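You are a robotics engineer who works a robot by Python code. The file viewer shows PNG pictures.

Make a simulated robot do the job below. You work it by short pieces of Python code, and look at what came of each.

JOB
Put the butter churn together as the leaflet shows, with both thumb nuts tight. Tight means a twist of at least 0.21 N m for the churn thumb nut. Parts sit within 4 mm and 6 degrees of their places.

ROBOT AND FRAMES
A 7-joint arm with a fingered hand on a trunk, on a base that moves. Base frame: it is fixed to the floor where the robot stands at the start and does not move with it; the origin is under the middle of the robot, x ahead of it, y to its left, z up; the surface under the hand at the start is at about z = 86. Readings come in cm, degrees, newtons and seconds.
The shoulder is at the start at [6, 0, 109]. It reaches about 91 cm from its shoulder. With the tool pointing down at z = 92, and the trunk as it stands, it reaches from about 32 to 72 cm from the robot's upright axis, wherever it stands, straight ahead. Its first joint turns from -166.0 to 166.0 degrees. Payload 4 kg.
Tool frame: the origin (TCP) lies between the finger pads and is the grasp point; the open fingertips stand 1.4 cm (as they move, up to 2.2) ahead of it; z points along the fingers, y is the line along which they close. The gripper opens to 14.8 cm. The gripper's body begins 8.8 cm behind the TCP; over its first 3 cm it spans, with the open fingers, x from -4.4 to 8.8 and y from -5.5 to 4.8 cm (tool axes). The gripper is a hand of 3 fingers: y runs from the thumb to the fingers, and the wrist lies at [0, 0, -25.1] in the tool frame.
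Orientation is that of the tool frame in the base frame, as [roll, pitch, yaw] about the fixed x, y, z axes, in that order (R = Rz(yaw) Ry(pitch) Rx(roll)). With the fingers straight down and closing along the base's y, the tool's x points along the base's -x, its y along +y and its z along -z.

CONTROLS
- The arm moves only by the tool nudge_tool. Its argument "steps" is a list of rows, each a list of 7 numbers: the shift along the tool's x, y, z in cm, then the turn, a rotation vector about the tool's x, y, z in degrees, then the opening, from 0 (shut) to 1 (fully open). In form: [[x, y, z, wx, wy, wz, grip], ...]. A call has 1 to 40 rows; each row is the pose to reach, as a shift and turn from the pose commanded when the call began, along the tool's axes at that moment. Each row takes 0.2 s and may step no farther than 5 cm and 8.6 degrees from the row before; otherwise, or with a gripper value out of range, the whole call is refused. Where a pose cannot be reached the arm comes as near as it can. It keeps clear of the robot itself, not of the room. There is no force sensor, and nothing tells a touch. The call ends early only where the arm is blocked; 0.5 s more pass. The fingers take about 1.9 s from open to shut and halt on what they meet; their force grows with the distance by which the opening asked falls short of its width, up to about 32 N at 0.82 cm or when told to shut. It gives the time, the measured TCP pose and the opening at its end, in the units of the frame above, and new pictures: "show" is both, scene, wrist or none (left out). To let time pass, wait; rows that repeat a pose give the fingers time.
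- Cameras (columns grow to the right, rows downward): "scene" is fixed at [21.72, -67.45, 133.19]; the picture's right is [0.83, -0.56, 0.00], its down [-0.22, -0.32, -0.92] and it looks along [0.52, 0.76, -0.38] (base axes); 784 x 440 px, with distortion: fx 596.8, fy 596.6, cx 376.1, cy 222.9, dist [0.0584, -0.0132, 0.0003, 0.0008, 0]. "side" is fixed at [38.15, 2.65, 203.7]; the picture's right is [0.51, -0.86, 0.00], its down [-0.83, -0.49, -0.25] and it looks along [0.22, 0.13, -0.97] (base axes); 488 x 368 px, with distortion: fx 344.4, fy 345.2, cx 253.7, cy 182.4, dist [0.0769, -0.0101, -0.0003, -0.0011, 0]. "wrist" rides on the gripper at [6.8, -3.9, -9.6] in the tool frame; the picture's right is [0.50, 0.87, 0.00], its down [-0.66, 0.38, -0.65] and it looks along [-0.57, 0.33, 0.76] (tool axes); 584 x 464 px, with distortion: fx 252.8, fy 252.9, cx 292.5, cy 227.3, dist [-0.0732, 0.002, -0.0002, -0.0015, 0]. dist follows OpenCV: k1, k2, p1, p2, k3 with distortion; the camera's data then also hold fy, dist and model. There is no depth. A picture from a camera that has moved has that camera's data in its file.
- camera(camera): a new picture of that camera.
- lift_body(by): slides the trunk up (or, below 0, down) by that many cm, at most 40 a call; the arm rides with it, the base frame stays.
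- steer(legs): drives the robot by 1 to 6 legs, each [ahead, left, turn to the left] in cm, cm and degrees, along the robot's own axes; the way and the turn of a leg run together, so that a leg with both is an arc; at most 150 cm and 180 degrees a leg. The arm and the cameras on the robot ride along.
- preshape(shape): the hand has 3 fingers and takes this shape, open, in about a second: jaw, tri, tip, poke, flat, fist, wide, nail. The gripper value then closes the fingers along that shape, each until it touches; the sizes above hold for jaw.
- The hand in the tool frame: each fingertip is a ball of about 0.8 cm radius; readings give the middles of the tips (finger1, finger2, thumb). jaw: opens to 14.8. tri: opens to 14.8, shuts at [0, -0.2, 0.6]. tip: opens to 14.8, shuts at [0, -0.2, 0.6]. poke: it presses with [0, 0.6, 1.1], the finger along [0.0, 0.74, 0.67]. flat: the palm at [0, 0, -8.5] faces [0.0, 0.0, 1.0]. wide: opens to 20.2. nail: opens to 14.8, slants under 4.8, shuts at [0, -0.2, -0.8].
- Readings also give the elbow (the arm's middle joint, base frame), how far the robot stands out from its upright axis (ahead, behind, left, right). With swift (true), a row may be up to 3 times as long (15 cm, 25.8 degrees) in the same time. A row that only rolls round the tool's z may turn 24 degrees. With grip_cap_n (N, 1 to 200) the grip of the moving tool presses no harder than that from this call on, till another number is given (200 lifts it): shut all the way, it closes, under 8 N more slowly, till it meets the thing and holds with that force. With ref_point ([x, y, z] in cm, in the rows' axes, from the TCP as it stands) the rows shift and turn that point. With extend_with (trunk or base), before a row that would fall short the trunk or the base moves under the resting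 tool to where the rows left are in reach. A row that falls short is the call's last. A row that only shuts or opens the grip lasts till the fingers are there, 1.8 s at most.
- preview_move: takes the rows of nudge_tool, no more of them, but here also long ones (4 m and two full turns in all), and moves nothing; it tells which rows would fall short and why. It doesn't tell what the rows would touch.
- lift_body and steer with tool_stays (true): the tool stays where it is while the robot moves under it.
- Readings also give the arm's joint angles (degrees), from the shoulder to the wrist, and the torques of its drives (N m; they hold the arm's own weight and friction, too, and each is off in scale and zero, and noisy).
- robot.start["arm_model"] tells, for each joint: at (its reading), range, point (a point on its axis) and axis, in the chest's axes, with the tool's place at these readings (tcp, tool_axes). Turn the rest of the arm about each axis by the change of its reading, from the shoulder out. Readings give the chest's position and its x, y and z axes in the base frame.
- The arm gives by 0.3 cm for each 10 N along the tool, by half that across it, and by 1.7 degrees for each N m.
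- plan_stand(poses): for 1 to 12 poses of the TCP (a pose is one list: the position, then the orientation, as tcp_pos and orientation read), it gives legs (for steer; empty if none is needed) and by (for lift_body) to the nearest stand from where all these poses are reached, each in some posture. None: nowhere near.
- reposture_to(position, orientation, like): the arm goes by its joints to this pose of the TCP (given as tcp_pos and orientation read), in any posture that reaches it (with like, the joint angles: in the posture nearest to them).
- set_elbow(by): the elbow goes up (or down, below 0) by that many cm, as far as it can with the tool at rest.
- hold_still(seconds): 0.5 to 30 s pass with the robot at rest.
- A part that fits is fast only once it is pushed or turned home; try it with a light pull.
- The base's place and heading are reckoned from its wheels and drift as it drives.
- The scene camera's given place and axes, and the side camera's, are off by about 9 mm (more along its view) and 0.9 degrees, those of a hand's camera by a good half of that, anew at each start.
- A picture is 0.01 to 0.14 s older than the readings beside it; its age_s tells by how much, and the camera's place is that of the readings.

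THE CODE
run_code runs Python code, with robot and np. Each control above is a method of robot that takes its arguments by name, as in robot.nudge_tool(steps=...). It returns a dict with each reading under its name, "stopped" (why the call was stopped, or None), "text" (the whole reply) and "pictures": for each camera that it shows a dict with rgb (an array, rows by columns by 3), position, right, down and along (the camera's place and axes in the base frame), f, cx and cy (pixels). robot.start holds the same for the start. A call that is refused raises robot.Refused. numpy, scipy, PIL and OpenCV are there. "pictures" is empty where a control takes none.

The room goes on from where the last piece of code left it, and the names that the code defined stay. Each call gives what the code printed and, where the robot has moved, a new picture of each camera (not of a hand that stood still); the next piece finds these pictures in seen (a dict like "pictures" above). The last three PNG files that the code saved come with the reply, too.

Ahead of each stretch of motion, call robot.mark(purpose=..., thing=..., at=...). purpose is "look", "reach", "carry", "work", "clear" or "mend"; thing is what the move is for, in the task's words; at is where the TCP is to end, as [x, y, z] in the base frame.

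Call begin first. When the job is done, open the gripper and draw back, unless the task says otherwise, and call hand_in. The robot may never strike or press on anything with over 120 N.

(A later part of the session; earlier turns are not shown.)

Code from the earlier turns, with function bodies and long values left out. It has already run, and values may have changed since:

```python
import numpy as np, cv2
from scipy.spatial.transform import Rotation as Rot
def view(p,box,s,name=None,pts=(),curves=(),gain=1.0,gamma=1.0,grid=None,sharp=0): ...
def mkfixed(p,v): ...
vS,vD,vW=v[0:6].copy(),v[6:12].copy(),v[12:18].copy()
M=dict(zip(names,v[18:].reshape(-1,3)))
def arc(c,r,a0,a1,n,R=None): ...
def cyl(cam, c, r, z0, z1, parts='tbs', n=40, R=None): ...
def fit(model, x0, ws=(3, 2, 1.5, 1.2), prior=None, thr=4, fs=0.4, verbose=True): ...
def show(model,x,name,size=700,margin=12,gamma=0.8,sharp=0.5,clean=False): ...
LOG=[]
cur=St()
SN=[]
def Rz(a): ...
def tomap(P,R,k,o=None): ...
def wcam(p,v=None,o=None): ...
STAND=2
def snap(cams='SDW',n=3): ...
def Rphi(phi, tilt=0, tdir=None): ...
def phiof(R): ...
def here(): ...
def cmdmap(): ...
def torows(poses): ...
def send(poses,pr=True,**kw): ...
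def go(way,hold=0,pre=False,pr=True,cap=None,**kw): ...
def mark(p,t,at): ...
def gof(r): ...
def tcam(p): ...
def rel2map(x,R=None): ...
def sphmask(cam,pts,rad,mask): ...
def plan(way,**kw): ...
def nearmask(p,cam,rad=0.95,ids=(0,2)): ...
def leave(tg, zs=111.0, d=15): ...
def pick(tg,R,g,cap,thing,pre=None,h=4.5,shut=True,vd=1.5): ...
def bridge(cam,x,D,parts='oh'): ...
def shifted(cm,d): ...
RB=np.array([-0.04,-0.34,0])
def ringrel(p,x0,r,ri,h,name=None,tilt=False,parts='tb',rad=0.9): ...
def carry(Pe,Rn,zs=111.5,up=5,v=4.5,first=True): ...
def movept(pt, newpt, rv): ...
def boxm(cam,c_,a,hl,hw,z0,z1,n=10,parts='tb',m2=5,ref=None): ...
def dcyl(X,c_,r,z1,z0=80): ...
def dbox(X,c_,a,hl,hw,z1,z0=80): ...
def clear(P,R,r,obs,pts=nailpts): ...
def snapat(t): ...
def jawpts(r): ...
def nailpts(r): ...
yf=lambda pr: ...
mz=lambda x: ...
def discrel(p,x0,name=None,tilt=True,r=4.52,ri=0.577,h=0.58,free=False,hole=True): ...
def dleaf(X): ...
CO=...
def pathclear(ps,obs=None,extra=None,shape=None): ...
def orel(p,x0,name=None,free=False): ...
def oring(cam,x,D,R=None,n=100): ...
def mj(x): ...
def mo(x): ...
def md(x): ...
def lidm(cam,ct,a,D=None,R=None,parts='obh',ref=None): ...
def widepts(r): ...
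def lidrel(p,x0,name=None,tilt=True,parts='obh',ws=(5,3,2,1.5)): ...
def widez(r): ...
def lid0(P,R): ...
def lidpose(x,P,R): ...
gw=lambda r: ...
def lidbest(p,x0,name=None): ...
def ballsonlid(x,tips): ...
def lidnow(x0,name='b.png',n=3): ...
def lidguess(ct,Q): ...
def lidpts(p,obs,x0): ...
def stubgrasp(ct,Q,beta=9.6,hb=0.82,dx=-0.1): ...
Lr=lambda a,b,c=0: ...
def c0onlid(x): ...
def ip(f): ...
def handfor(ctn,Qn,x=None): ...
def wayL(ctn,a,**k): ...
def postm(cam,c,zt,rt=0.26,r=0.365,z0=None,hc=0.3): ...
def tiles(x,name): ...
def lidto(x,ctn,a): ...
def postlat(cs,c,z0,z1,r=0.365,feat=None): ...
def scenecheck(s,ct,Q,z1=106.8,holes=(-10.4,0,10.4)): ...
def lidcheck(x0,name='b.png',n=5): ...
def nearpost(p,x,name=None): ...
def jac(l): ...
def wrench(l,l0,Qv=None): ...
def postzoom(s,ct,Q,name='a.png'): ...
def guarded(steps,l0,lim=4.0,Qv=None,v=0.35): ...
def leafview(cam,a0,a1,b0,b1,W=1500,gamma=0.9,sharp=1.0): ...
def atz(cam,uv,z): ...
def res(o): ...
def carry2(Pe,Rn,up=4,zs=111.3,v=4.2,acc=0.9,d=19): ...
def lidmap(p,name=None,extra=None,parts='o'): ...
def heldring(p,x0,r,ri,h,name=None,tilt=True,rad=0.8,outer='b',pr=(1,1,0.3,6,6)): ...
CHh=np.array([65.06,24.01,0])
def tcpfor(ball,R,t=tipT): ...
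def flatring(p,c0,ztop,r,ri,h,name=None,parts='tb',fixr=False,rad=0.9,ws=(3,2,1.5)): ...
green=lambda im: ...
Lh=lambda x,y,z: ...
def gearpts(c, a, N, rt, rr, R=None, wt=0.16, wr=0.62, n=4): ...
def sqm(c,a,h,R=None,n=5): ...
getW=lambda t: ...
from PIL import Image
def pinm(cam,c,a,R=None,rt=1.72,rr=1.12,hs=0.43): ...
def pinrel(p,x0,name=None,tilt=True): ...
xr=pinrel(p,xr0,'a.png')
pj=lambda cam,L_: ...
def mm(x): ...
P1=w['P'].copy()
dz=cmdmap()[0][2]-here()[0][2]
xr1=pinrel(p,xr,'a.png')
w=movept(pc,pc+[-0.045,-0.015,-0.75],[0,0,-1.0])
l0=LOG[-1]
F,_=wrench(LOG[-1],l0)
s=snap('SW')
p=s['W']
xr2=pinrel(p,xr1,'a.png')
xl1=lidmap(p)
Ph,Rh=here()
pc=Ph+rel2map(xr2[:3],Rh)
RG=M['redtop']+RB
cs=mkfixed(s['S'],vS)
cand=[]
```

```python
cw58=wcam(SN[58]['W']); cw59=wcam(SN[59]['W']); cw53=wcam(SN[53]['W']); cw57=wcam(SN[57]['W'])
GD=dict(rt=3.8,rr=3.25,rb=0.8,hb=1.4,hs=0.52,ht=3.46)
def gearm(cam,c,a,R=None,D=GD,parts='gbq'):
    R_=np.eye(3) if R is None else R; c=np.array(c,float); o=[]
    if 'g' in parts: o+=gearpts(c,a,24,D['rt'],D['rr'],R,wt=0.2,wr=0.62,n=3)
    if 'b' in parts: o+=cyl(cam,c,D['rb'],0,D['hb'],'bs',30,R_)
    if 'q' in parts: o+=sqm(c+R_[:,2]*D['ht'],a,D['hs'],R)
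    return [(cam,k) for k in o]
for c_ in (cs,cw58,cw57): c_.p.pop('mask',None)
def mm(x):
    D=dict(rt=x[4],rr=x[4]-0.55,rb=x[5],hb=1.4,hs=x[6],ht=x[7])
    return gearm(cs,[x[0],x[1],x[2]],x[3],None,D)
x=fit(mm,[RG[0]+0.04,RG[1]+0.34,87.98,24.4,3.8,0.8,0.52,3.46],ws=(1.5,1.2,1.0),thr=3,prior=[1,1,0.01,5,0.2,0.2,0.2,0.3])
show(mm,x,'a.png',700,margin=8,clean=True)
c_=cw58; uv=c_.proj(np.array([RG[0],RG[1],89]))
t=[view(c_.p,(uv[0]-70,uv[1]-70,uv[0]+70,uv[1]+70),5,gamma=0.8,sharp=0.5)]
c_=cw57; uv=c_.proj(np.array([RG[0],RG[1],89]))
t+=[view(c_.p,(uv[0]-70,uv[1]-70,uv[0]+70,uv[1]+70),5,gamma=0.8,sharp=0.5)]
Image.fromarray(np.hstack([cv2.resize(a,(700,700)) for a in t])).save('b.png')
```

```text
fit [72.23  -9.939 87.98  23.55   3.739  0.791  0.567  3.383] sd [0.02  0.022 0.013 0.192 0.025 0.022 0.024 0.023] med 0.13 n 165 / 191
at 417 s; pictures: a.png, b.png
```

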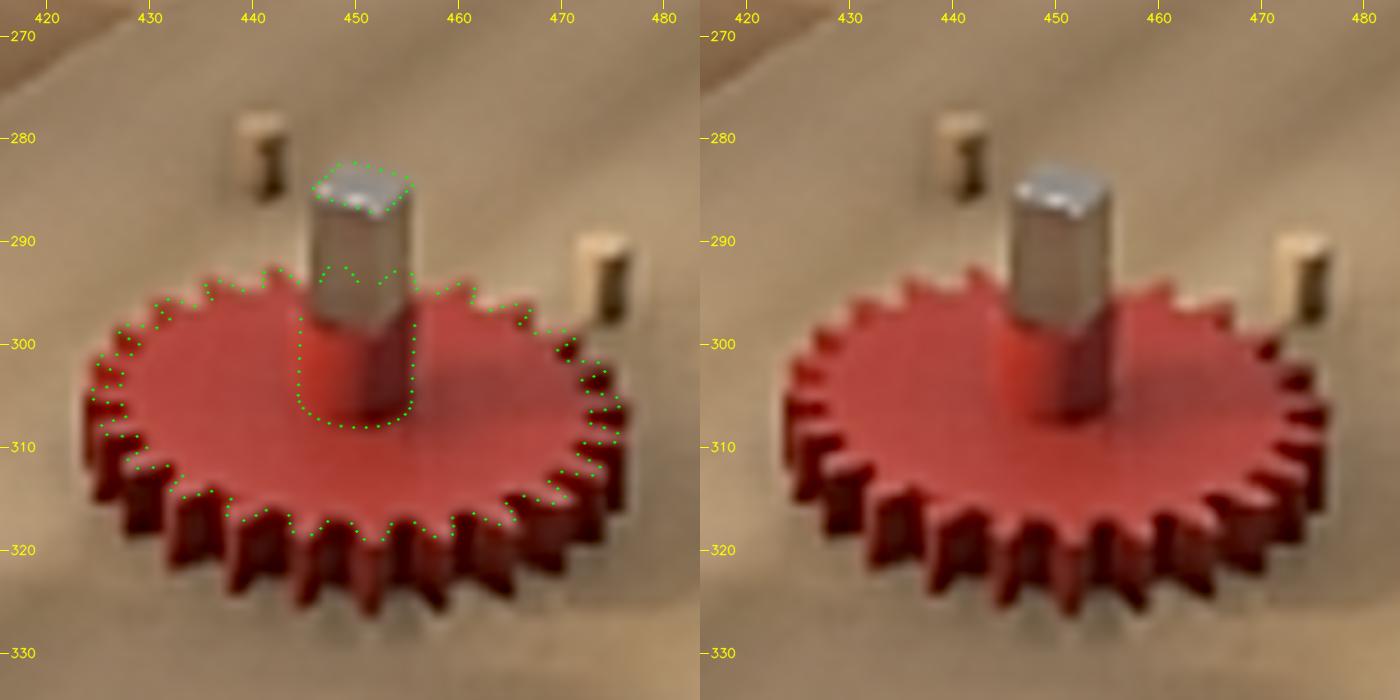

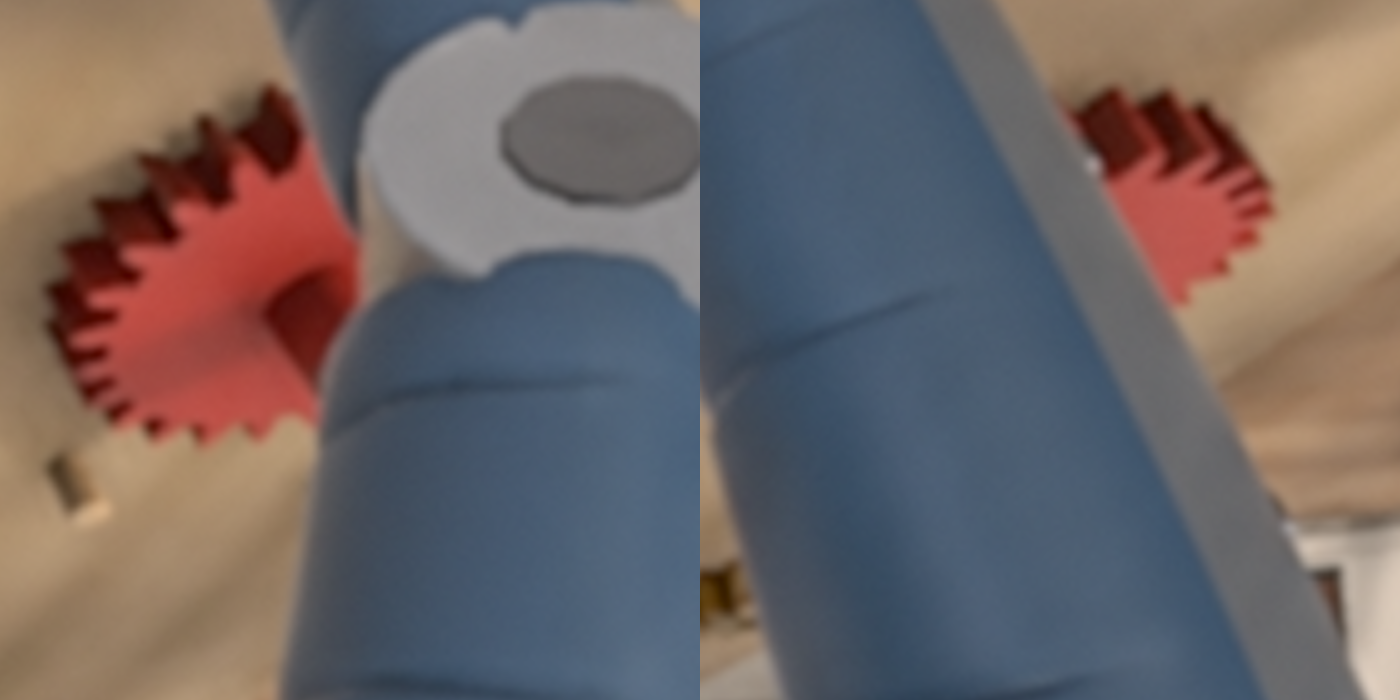

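```python
Pc,Rc=cmdmap(); l0=LOG[-1]
mark('work','brass pinion',Pc-[0,0,0.15])
send([(Pc-[0,0,0.15],Rc,0)],pr=False); print(wrench(LOG[-1],l0))
Pc,Rc=cmdmap()
mark('clear','brass pinion',Pc+[0,0,6])
send([(Pc,Rc,gof(3.0))],pr=False); print(cur.r['fingertips'])
RGm=np.array([72.23,-9.94,87.98])+RB
Ph_=np.array([RGm[0],RGm[1],91.6]); e=Ph_[:2]-np.array(CHh[:2]); e/=np.linalg.norm(e)
way=[dict(P=Pc+[0,0,7.2],b=2.5),dict(P=np.array([*(np.array(CHh[:2])+e*19),110.6]),R=Rphi(75),b=7),dict(P=Ph_+[0,0,5],R=Rphi(47),g=gof(2.7),b=4),dict(P=Ph_)]
ps=plan(way,v=4.2,acc=0.9)
pcl=pathclear(ps,CO,shape='nail'); print(len(ps),pcl)
if min(v[0] for v in pcl.values())>0.7:
    mark('reach','red gear',[RGm[0],RGm[1],88.1]); send(ps)
    s=snap(); p=s['W']
    view(s['S'],(265,115,365,185),10,'b.png',gamma=0.8,sharp=0.5,grid=10);
```

```text
(array([0.7, 0.6, 1.8]), array([-0.17,  0.09,  0.  ]))
[[2.62, 1.51, -0.84], [-2.55, 1.43, -0.79], [-0.01, -2.96, -0.87]]
17 {'postL': (2.28, 0), 'postR': (2.43, 5), 'shaft': (1.14, 1), 'jar': (1.4, 0), 'leaf': (17.07, 16), 'wall': (28.32, 0)}
t 422.5 map [ 72.1  -10.28  91.58] phi 47.0 meas-cmd [-0.09  0.   -0.02] [-0.03  0.1  -0.03] w 3.74 g 0.257 
  q [13.6, 25.8, 1.8, 125.1, -1.6, 29.2, -101.0] tq [-0.49, -12.06, 0.08, -4.05, -0.01, -0.12, -0.01] chest z 114.34 
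  tips [[2.25, 1.31, -0.8], [-2.33, 1.34, -0.88], [-0.01, -2.64, -0.84]]
at 422 s; pictures: scene, wrist, side, b.png
```

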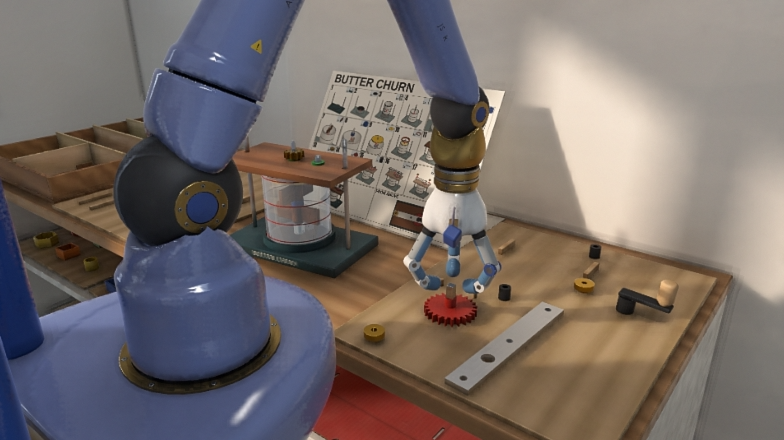

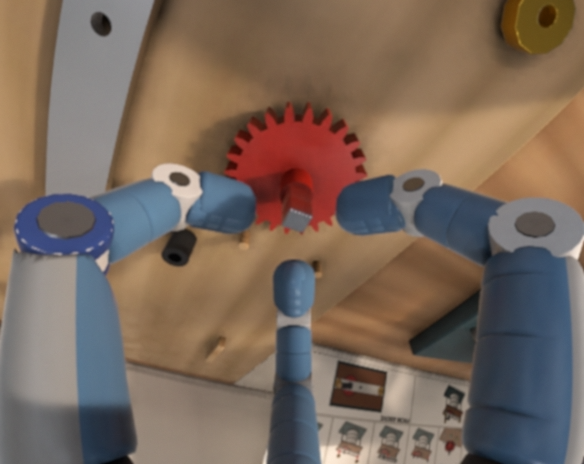

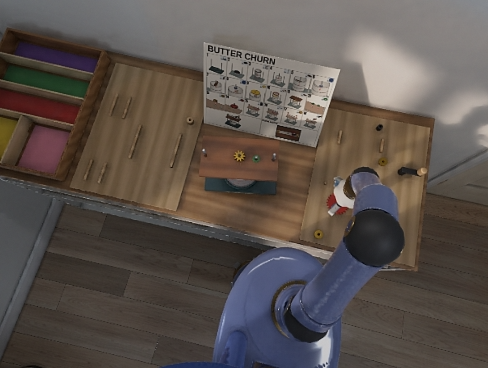

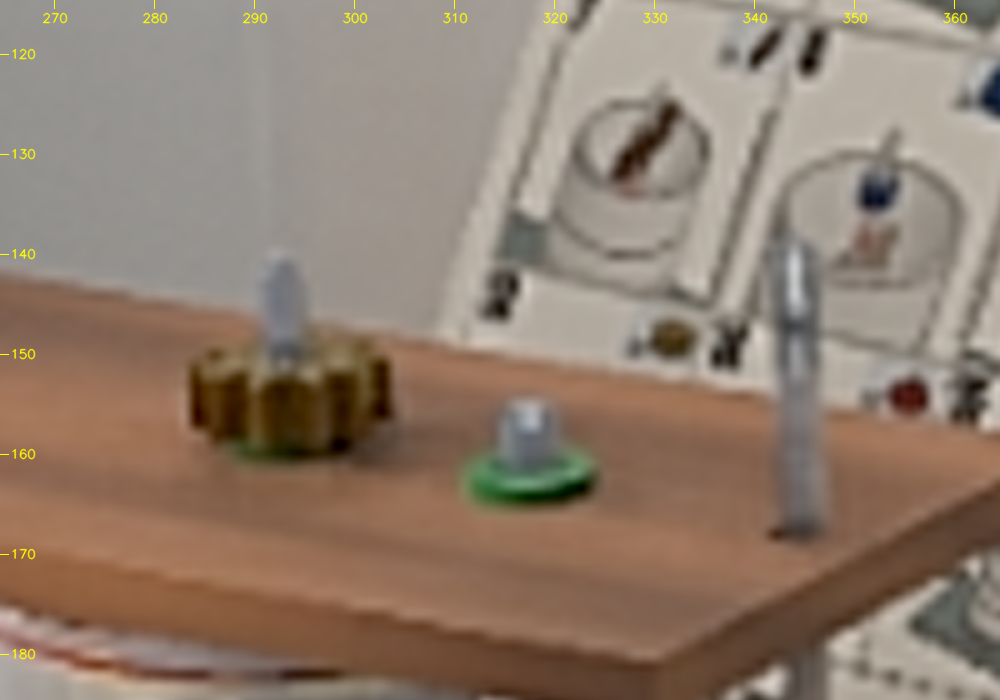

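```python
cw=wcam(p); nearmask(p,tcam(p),1.0,ids=(0,1,2))
def mm(x):
    D=dict(rt=x[4],rr=x[4]-0.55,rb=x[5],hb=1.3,hs=x[6],ht=x[7])
    return gearm(cw,[x[0],x[1],x[2]],x[3],None,D)
c0=atz(cw,(297,219),91.4); print(c0)
x=fit(mm,[c0[0],c0[1],87.98,23.6,3.76,0.8,0.54,3.42],ws=(3,2,1.5,1.2),thr=3,prior=[1,1,0.01,5,0.2,0.2,0.2,0.3])
show(mm,x,'a.png',700,margin=12,clean=True); print(here()[0]); xg=x
t=[view(p,(490,0,584,70),7,gamma=0.7,sharp=0.6),view(p,(140,210,234,280),7,gamma=0.6,sharp=0.6)]
Image.fromarray(np.hstack(t)).save('b.png')
view(p,(320,345,470,464),7,'c.png',gamma=0.8,sharp=0.8);
```

```text
[ 71.904 -10.419  91.4  ]
fit [ 72.03  -10.313  87.981  23.416   3.707   0.825   0.524   3.33 ] sd [0.007 0.008 0.013 0.075 0.01  0.009 0.006 0.014] med 0.25 n 140 / 191
[ 72.14  -10.3    91.559]
at 422 s; pictures: a.png, b.png, c.png
```

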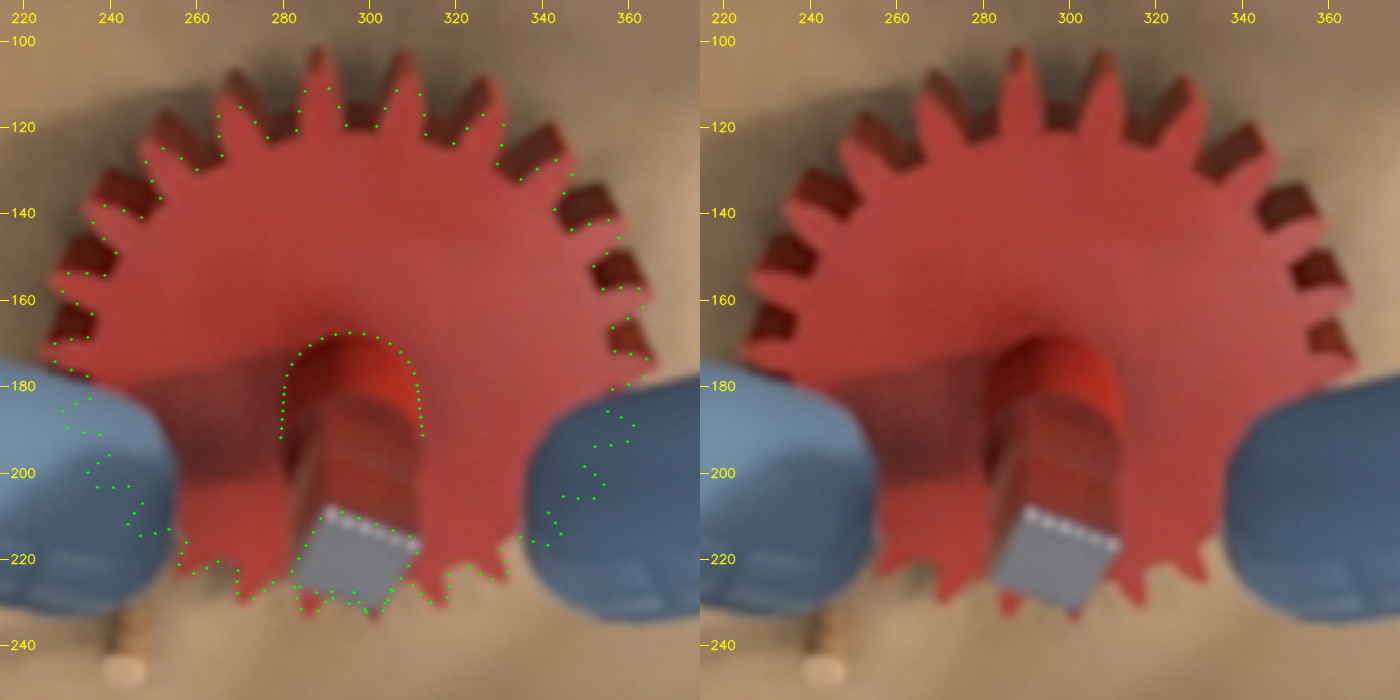

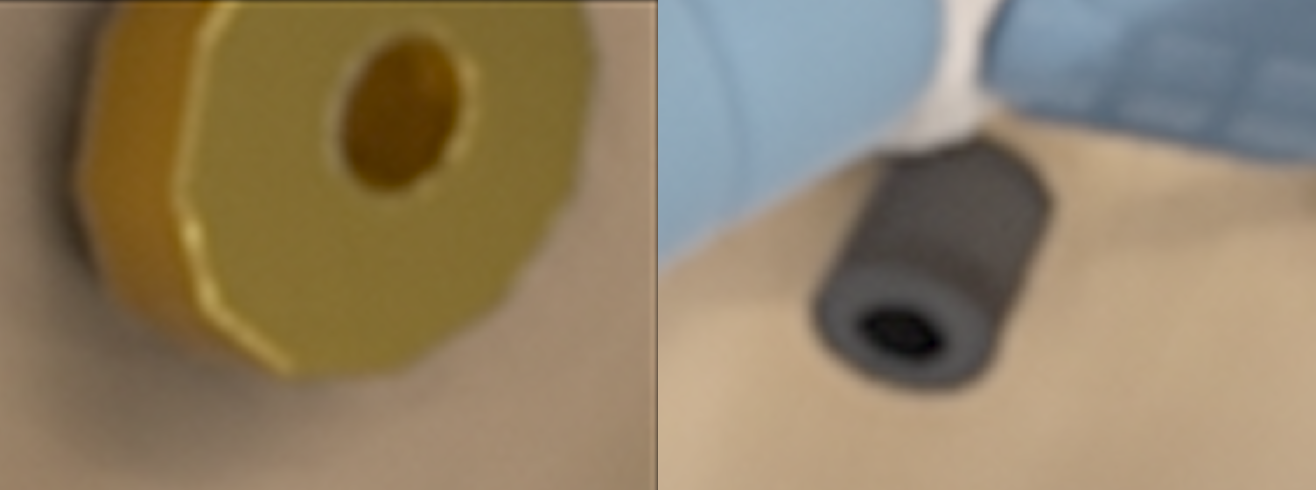

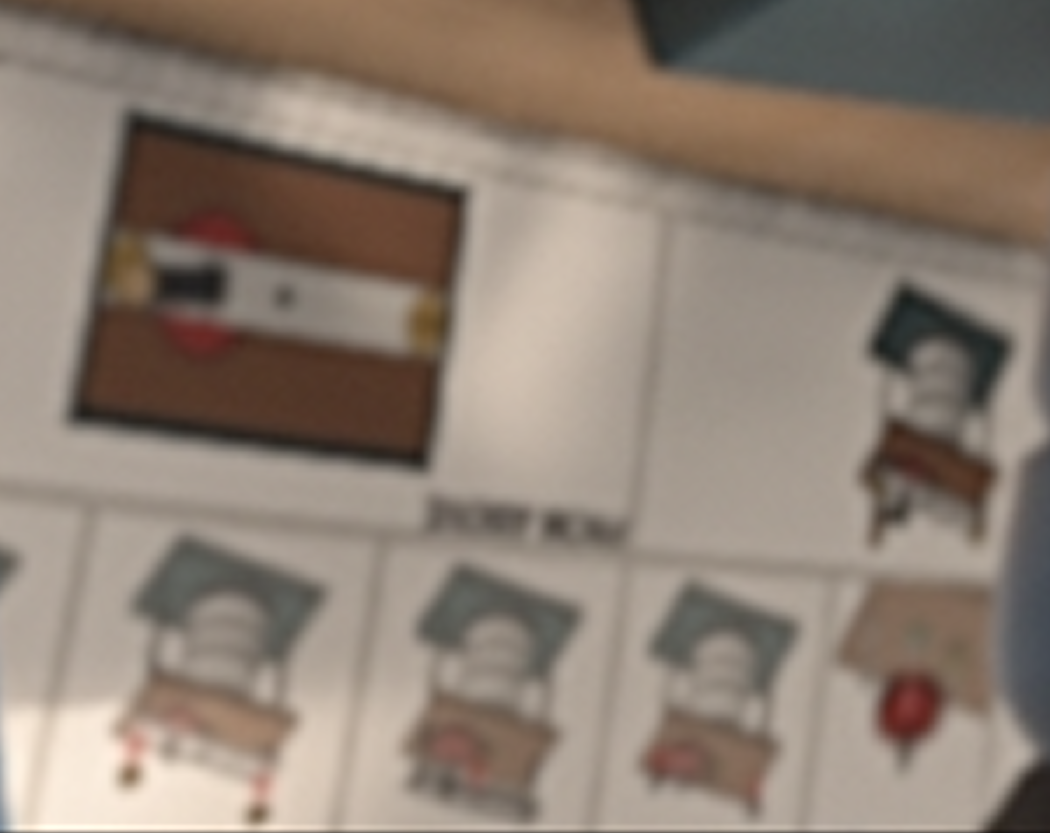

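```python
GD.update(rt=3.71,rr=3.16,rb=0.82,hb=1.3,hs=0.524,ht=3.33)
Ph=here()[0]; Pc,Rc=cmdmap()
tgt=np.array([xg[0],xg[1],88.1])+(Pc-Ph)*[1,1,0]
go([dict(P=np.array([tgt[0],tgt[1],90.3]),b=0.6),dict(P=tgt,g=gof(2.1))],v=1.6,acc=0.5,pr=False)
Pc,Rc=cmdmap()
send([(Pc,Rc,0)]*4,grip_cap_n=12)
s=snap('W'); p=s['W']
tp=np.array(cur.r['fingertips']); print(np.hypot(tp[:,0],tp[:,1]))
def gearrel(p,x0,name=None,extra=None):
    ct=tcam(p); nearmask(p,ct,1.0,ids=(0,1,2))
    mk=p['mask'].astype(np.uint8)
    X,rad=nailpts(float(np.hypot(p['tips'][:,0],p['tips'][:,1]).mean())); sphmask(ct,X@Rphi(0).T,1.05,mk)
    sphmask(ct,np.array([[x0[0],x0[1],x0[2]+z] for z in np.linspace(0.5,3.3,8)]),0.9,mk); p['mask']=mk>0
    def mm(x):
        R=Rot.from_rotvec(np.radians([x[4],x[5],0])).as_matrix()
        return gearm(ct,x[:3],x[3],R,GD,'g')
    x=fit(mm,x0,ws=(4,3,2,1.5,1.2),thr=3,prior=[1,1,0.5,10,5,5])
    if name: show(mm,x,name,700,margin=20,clean=True)
    return x
xr0=gearrel(p,[0,0,-0.15,xg[3]-47,0,0],'a.png')
```

```text
t 425.3 map [ 71.97 -10.26  88.05] phi 47.0 meas-cmd [-0.11  0.04 -0.05] [ 0.   -0.   -0.03] w 1.44 g 0.000 
  q [13.4, 31.2, 1.7, 125.4, -2.1, 23.4, -100.5] tq [-0.23, -12.79, 0.26, -4.02, 0.01, -0.05, -0.02] chest z 114.34 
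  tips [[1.26, 0.73, -0.92], [-1.24, 0.81, -0.95], [-0.02, -1.46, -0.87]]
[1.456 1.481 1.46 ]
fit [ -0.053  -0.064   0.013 -23.048  -0.352  -0.269] sd [0.019 0.006 0.023 0.117 0.318 0.185] med 0.24 n 61 / 144
at 425 s; pictures: scene, wrist, side, a.png
```

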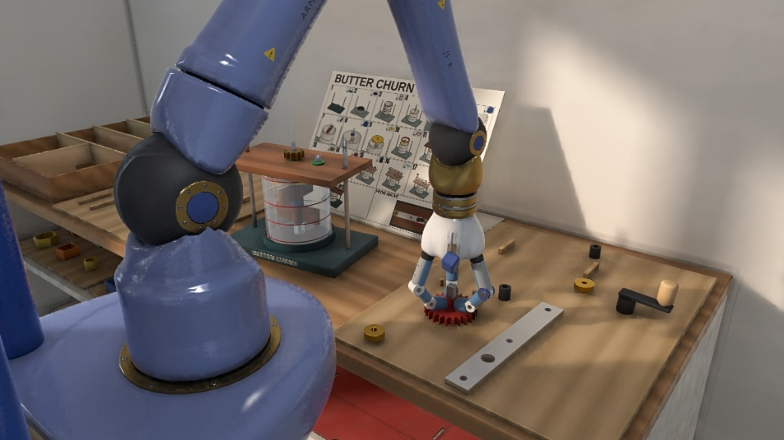

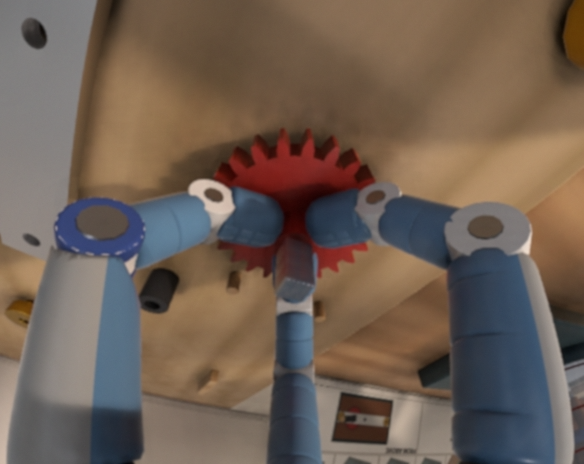

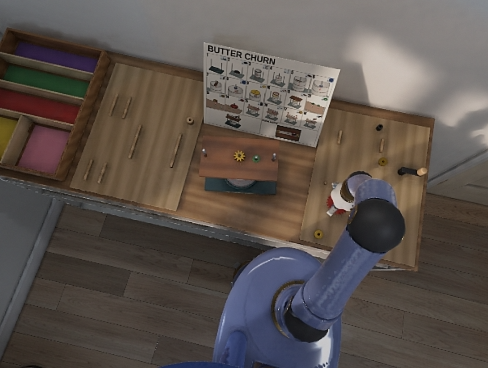

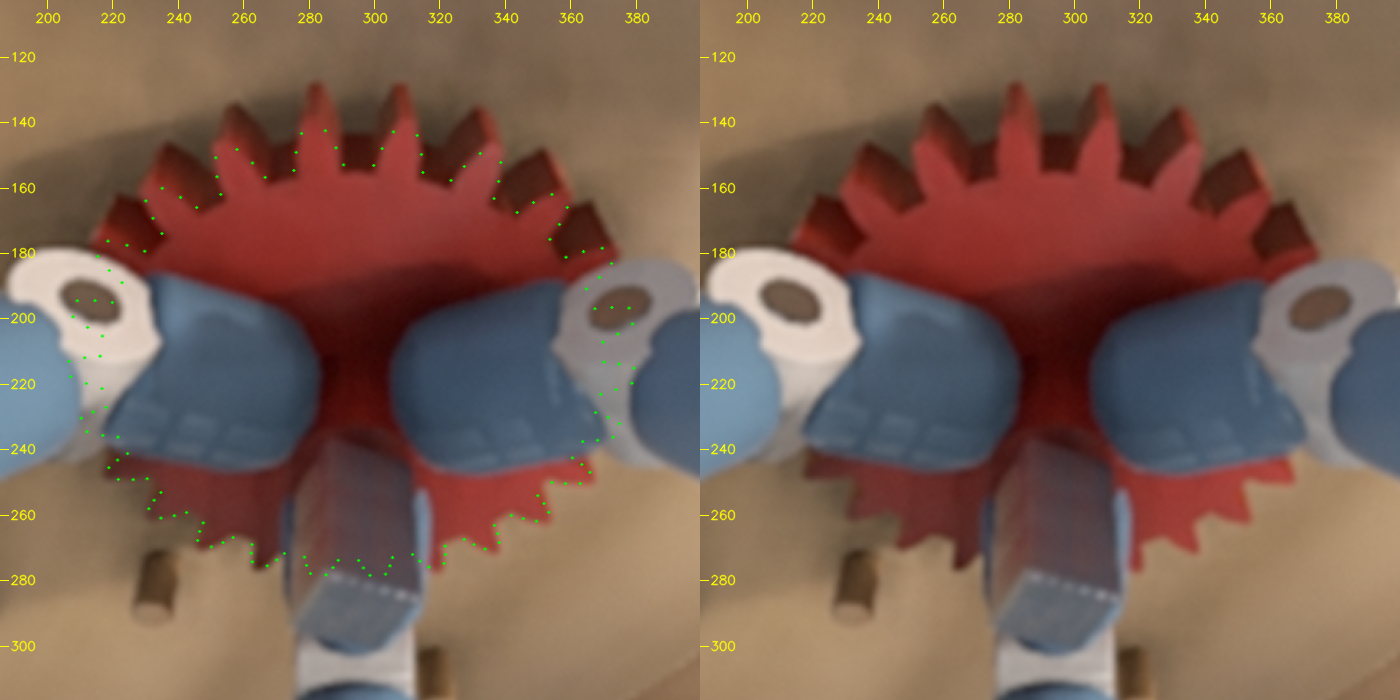

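```python
Rn=Rphi(-33.15); STp=Lh(5.14,0,0)+[-0.05,0.08,0]
Pe=np.array([STp[0],STp[1],106.7])-rel2map([-0.05,-0.06,0],Rn)
Pc,Rc=cmdmap(); e=Pc[:2]-Pe[:2]; e/=np.linalg.norm(e)
way=[dict(P=Pc+[0,0,1.2],v=0.8,b=0.01),dict(P=Pc+[0,0,7],b=4),dict(P=np.array([*(Pe[:2]+e*20),111.3]),R=Rphi(5),b=7),dict(P=np.array([*Pe[:2],111.3]),R=Rn,b=2.0),dict(P=Pe,v=2.0)]
ps=plan(way,v=4.0,acc=0.9)
gx=np.vstack([arc([0,0,z],3.8,0,2*np.pi,48) for z in (0,1.2)]+[arc([0,0,1.2],r_,0,2*np.pi,24) for r_ in (1,2,3)])
pcl=pathclear([(P,R,gof(1.5)) for P,R,g in ps],CO,extra=gx,shape='nail'); print(len(ps),pcl)
pv=robot.preview_move(steps=torows(ps))['text']; print(pv)
if min(v[0] for v in pcl.values())>0.6 and 'every row' in pv:
    mark('carry','red gear',[Pe[0],Pe[1],104.45]); send(ps)
    s=snap(); p=s['W']
    xr=gearrel(p,xr0,'a.png')
```

```text
19 {'postL': (9.7, 18), 'postR': (1.16, 16), 'shaft': (0.75, 18), 'jar': (3.6, 18), 'leaf': (16.35, 0), 'wall': (29.26, 16)}
every row is in reach
fingertips at the last pose, as now bent (base frame): [[69.1, 21.3, 107.6], [70.2, 19.1, 107.6], [67.7, 19.2, 107.6]]
t 429.5 map [ 67.37  19.54 106.55] phi -33.3 meas-cmd [-0.01  0.03 -0.15] [-0.05  0.31 -0.18] w 1.46 g 0.000 
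  q [-24.4, 21.7, 5.8, 97.7, -2.2, 60.8, 20.7] tq [-0.25, -13.68, 0.5, -6.64, 0.07, -0.1, -0.05] chest z 114.32 
  tips [[1.26, 0.73, -0.92], [-1.24, 0.81, -0.95], [-0.02, -1.46, -0.87]]
fit [  0.059  -0.086  -0.087 -22.749   0.053   0.277] sd [0.032 0.007 0.039 0.142 0.409 0.302] med 0.3 n 56 / 144
at 429 s; pictures: scene, wrist, side, a.png
```

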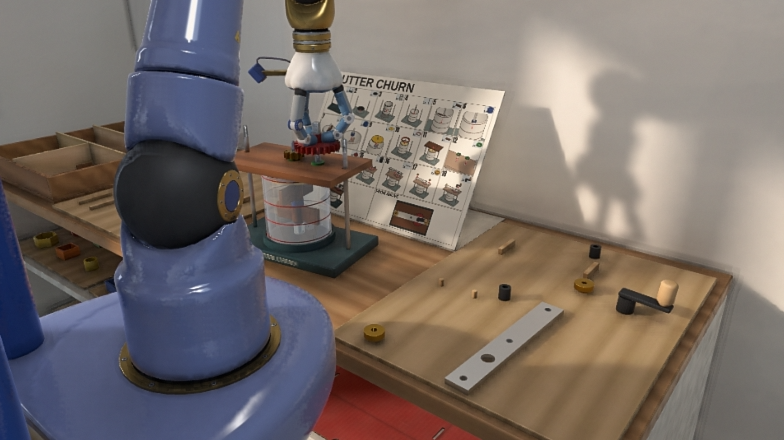

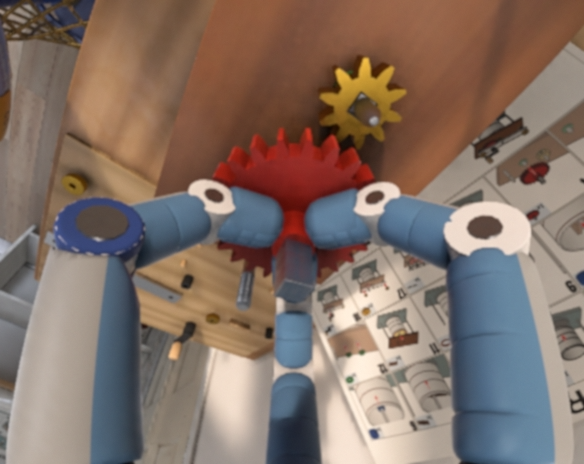

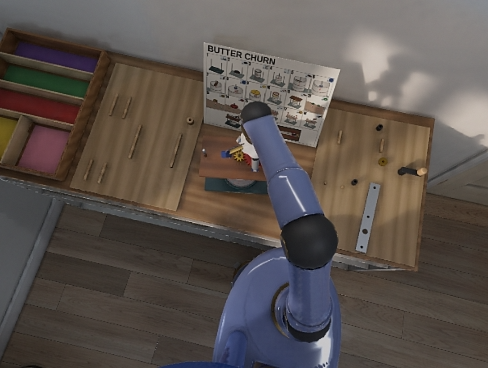

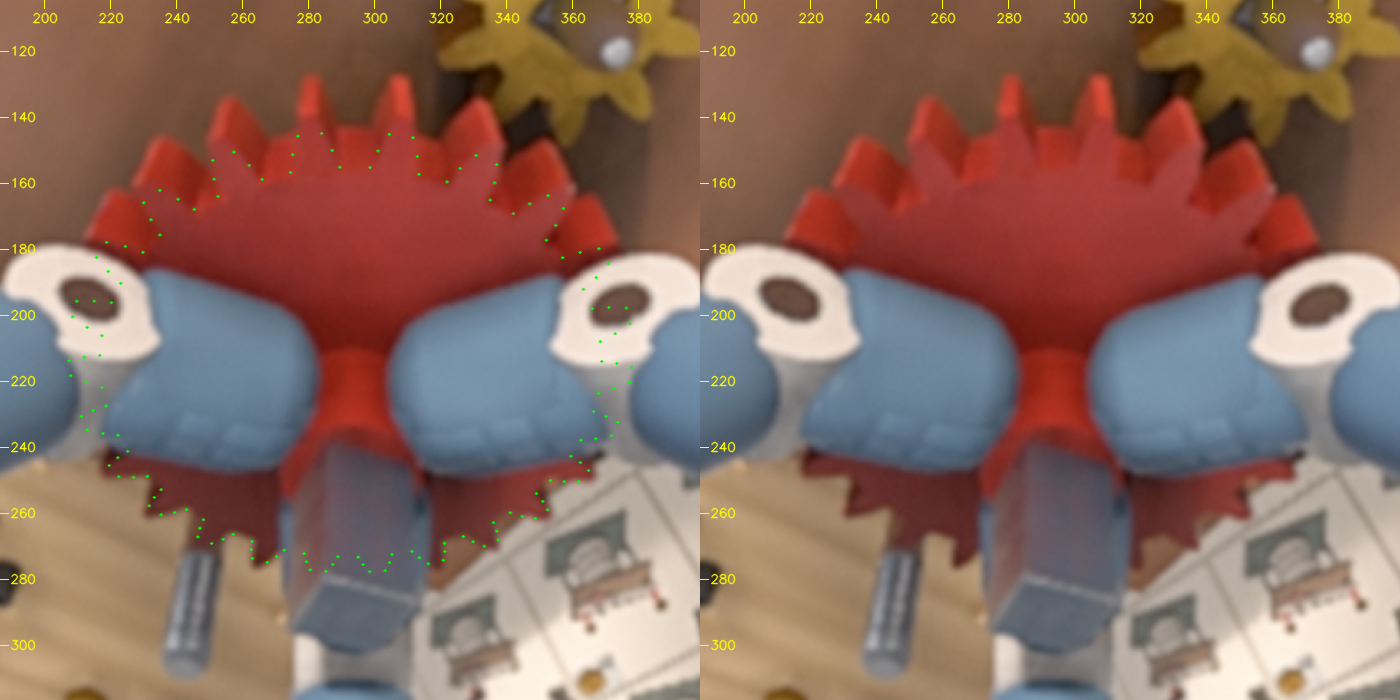

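```python
cw=wcam(p); Ph,Rh=here()
xg_=np.array([-0.04,-0.08,-0.01]); gc=Ph+rel2map(xg_,Rh); ga=phiof(Rh)-22.75
gh=[np.vstack([arc(gc+[0,0,z],3.9,0,2*np.pi,48) for z in (0,-1.2)])]
xl=lidmap(p,'b.png',extra=gh)
mk=p['mask'].copy()
mm=lambda x:[(cw,k) for k in gearpts([x[0],x[1],x[2]],x[3],10,1.69,1.10)]
c0=atz(cw,(363,103),104.43)
xp=fit(mm,[c0[0],c0[1],104.43,116.3],ws=(3,2,1.5,1.2),thr=3,prior=[1,1,0.2,10])
show(mm,xp,'a.png',600,margin=20,clean=True)
st=xl[:2]+Rz(xl[3]+180)[:2,:2]@[5.14,0]
print('lid',xl,'pinion',xp,'stub',st,'gear',gc,ga,'d',st-gc[:2])
cs=mkfixed(s['S'],vS); view(s['S'],(275,115,365,185),10,'c.png',gamma=0.8,sharp=0.5,grid=10);
```

```text
fit [ 65.077  23.87  102.844 116.363] sd [0.024 0.041 0.019 0.102] med 0.21 n 46 / 148
fit [ 65.109  23.857 104.602 115.484] sd [0.019 0.007 0.053 0.151] med 0.32 n 72 / 80
lid [ 65.077  23.87  102.844 116.363] pinion [ 65.109  23.857 104.602 115.484] stub [67.359 19.264] gear [ 67.265  19.296 106.63 ] -55.94485604180367 d [ 0.094 -0.032]
at 429 s; pictures: b.png, a.png, c.png
```

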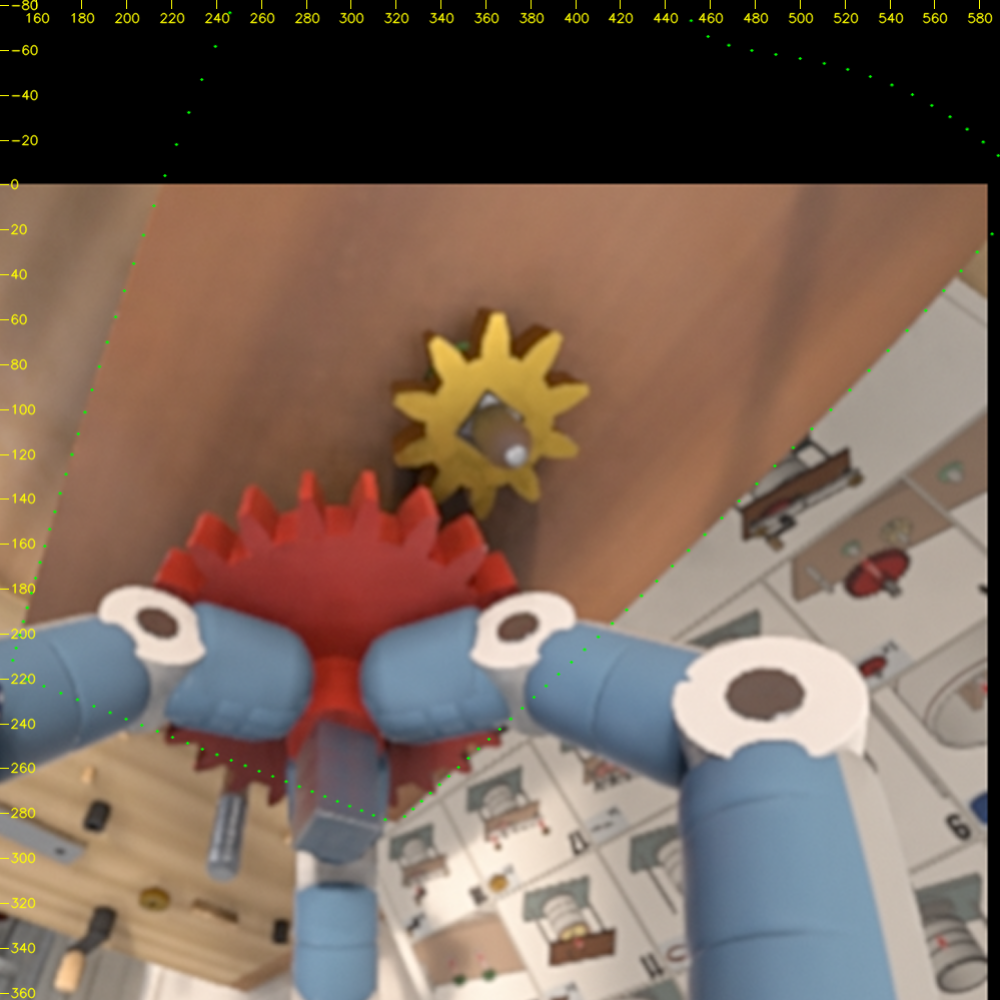

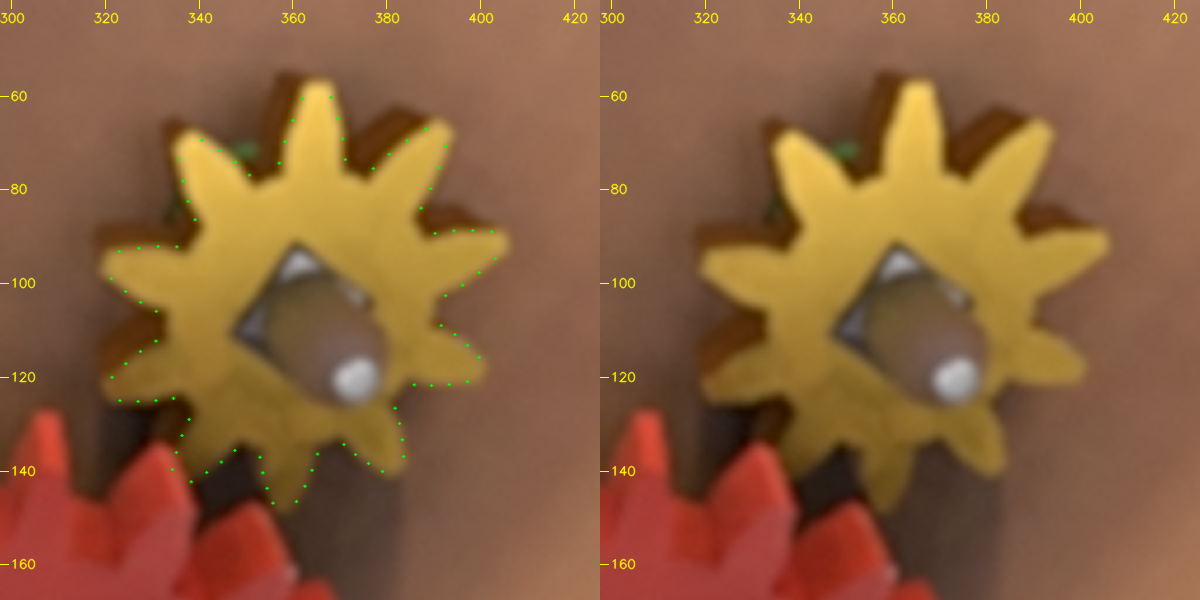

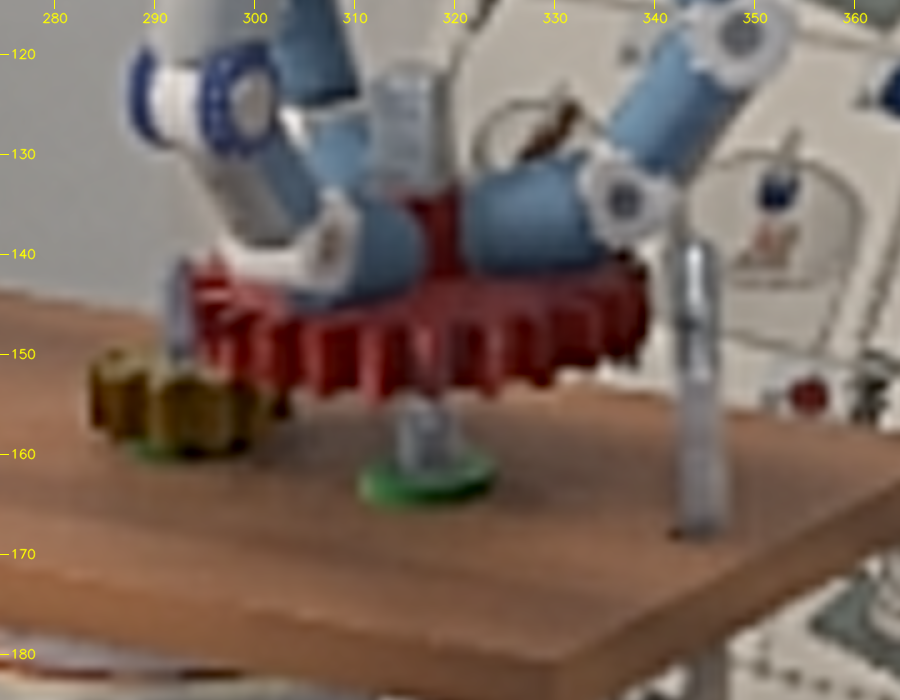

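```python
w=movept(gc,gc+[0.075,-0.03,0],[0,0,0]); P1=w['P'].copy(); dz=cmdmap()[0][2]-(here()[0][2]+tomap(cur.P,cur.R,STAND)[0][2])/2; print(dz)
l0=LOG[-1]
go([dict(P=np.array([P1[0],P1[1],106.1+dz]),b=0.2),dict(P=np.array([P1[0],P1[1],105.15+dz]))],v=0.5,acc=0.25,pr=False)
F,T=wrench(LOG[-1],l0); print(F,T,tomap(cur.P,cur.R,STAND)[0])
s=snap('SW'); p=s['W']
view(p,(200,90,410,300),5,'a.png',gamma=0.8,sharp=0.5,grid=20)
view(s['S'],(275,115,365,185),10,'c.png',gamma=0.8,sharp=0.5,grid=10);
xr=gearrel(p,xr0)
```

```text
0.10534192938891351
[-0.4 -0.1  0.8] [ 0.05 -0.06 -0.  ] [ 67.421  19.572 105.25 ]
fit [  0.072  -0.09   -0.099 -22.758  -0.182  -0.041] sd [0.033 0.008 0.039 0.169 0.413 0.27 ] med 0.23 n 51 / 144
at 430 s; pictures: scene, wrist, side, a.png, c.png
```

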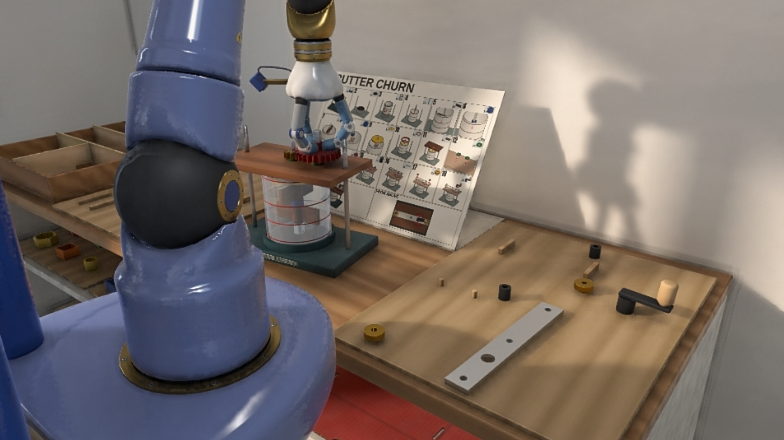

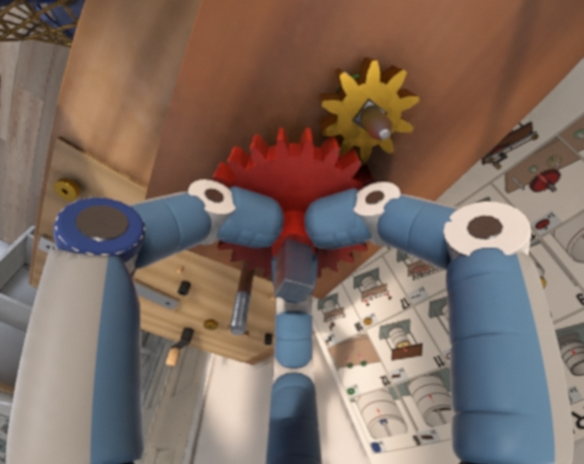

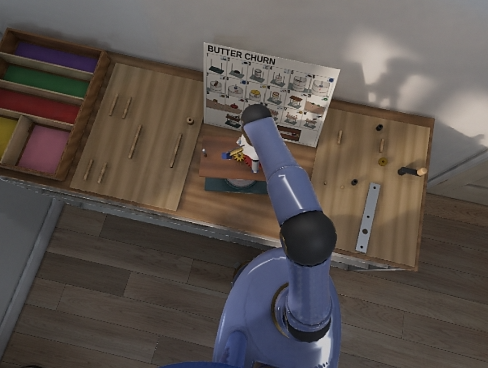

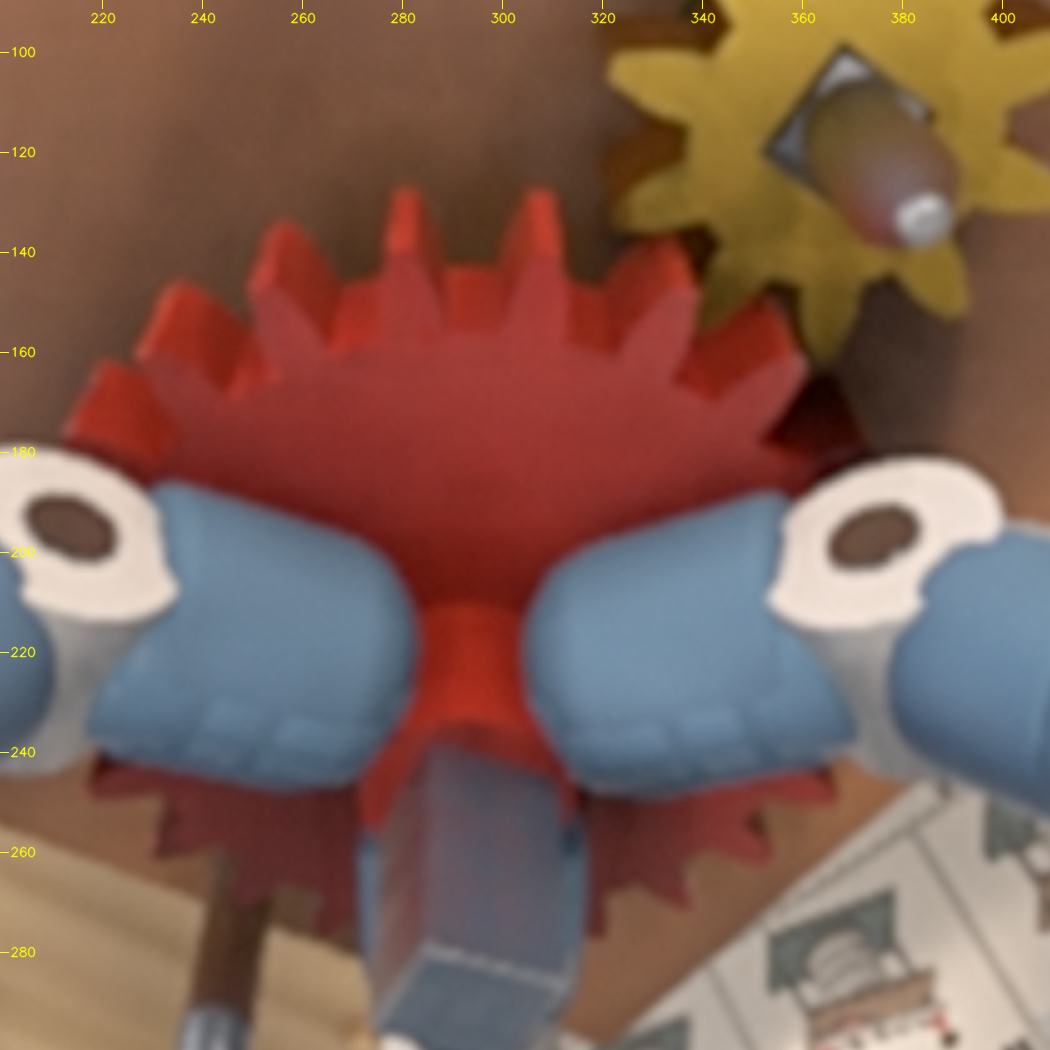

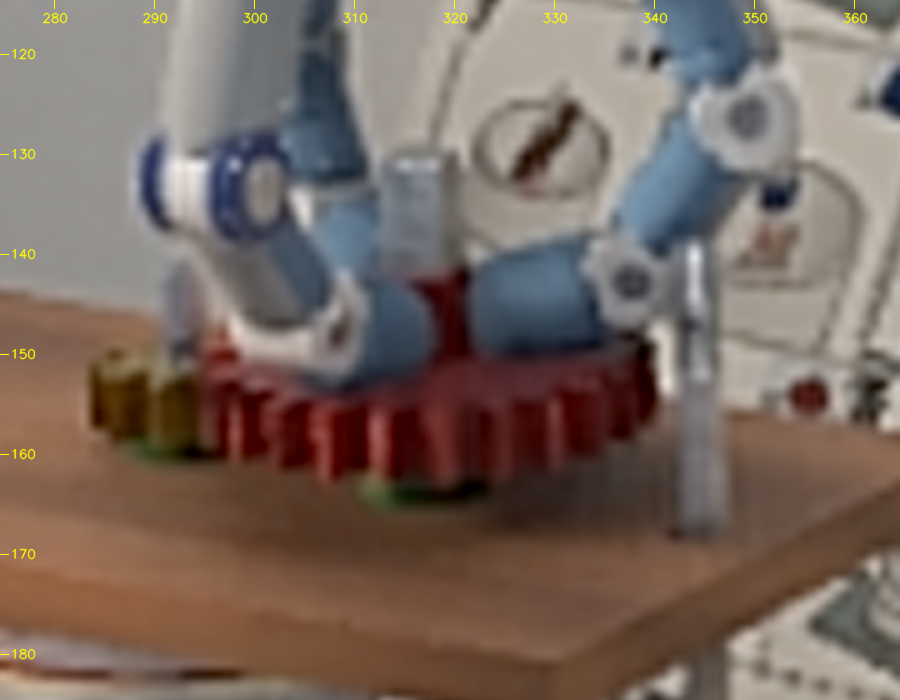

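```python
ok=guarded([0.75],l0,lim=3)
if ok: ok=guarded([0.15],l0,lim=3)
s=snap('SW'); p=s['W']
view(p,(200,90,410,300),5,'a.png',gamma=0.8,sharp=0.5,grid=20)
view(s['S'],(275,115,365,185),10,'c.png',gamma=0.8,sharp=0.5,grid=10);
xr=gearrel(p,xr0); print(here()[0])
```

```text
z 104.39 lag -0.12 [0.3 0.3 0.1] [-0.    0.1   0.03]
z 104.45 lag 0.09 [0.4 0.9 0.7] [-0.12  0.03  0.01]
fit [ -0.019  -0.106  -0.001 -22.647  -0.912   0.074] sd [0.032 0.01  0.037 0.184 0.425 0.276] med 0.19 n 54 / 144
[ 67.484  19.528 104.417]
at 432 s; pictures: scene, wrist, side, a.png, c.png
```

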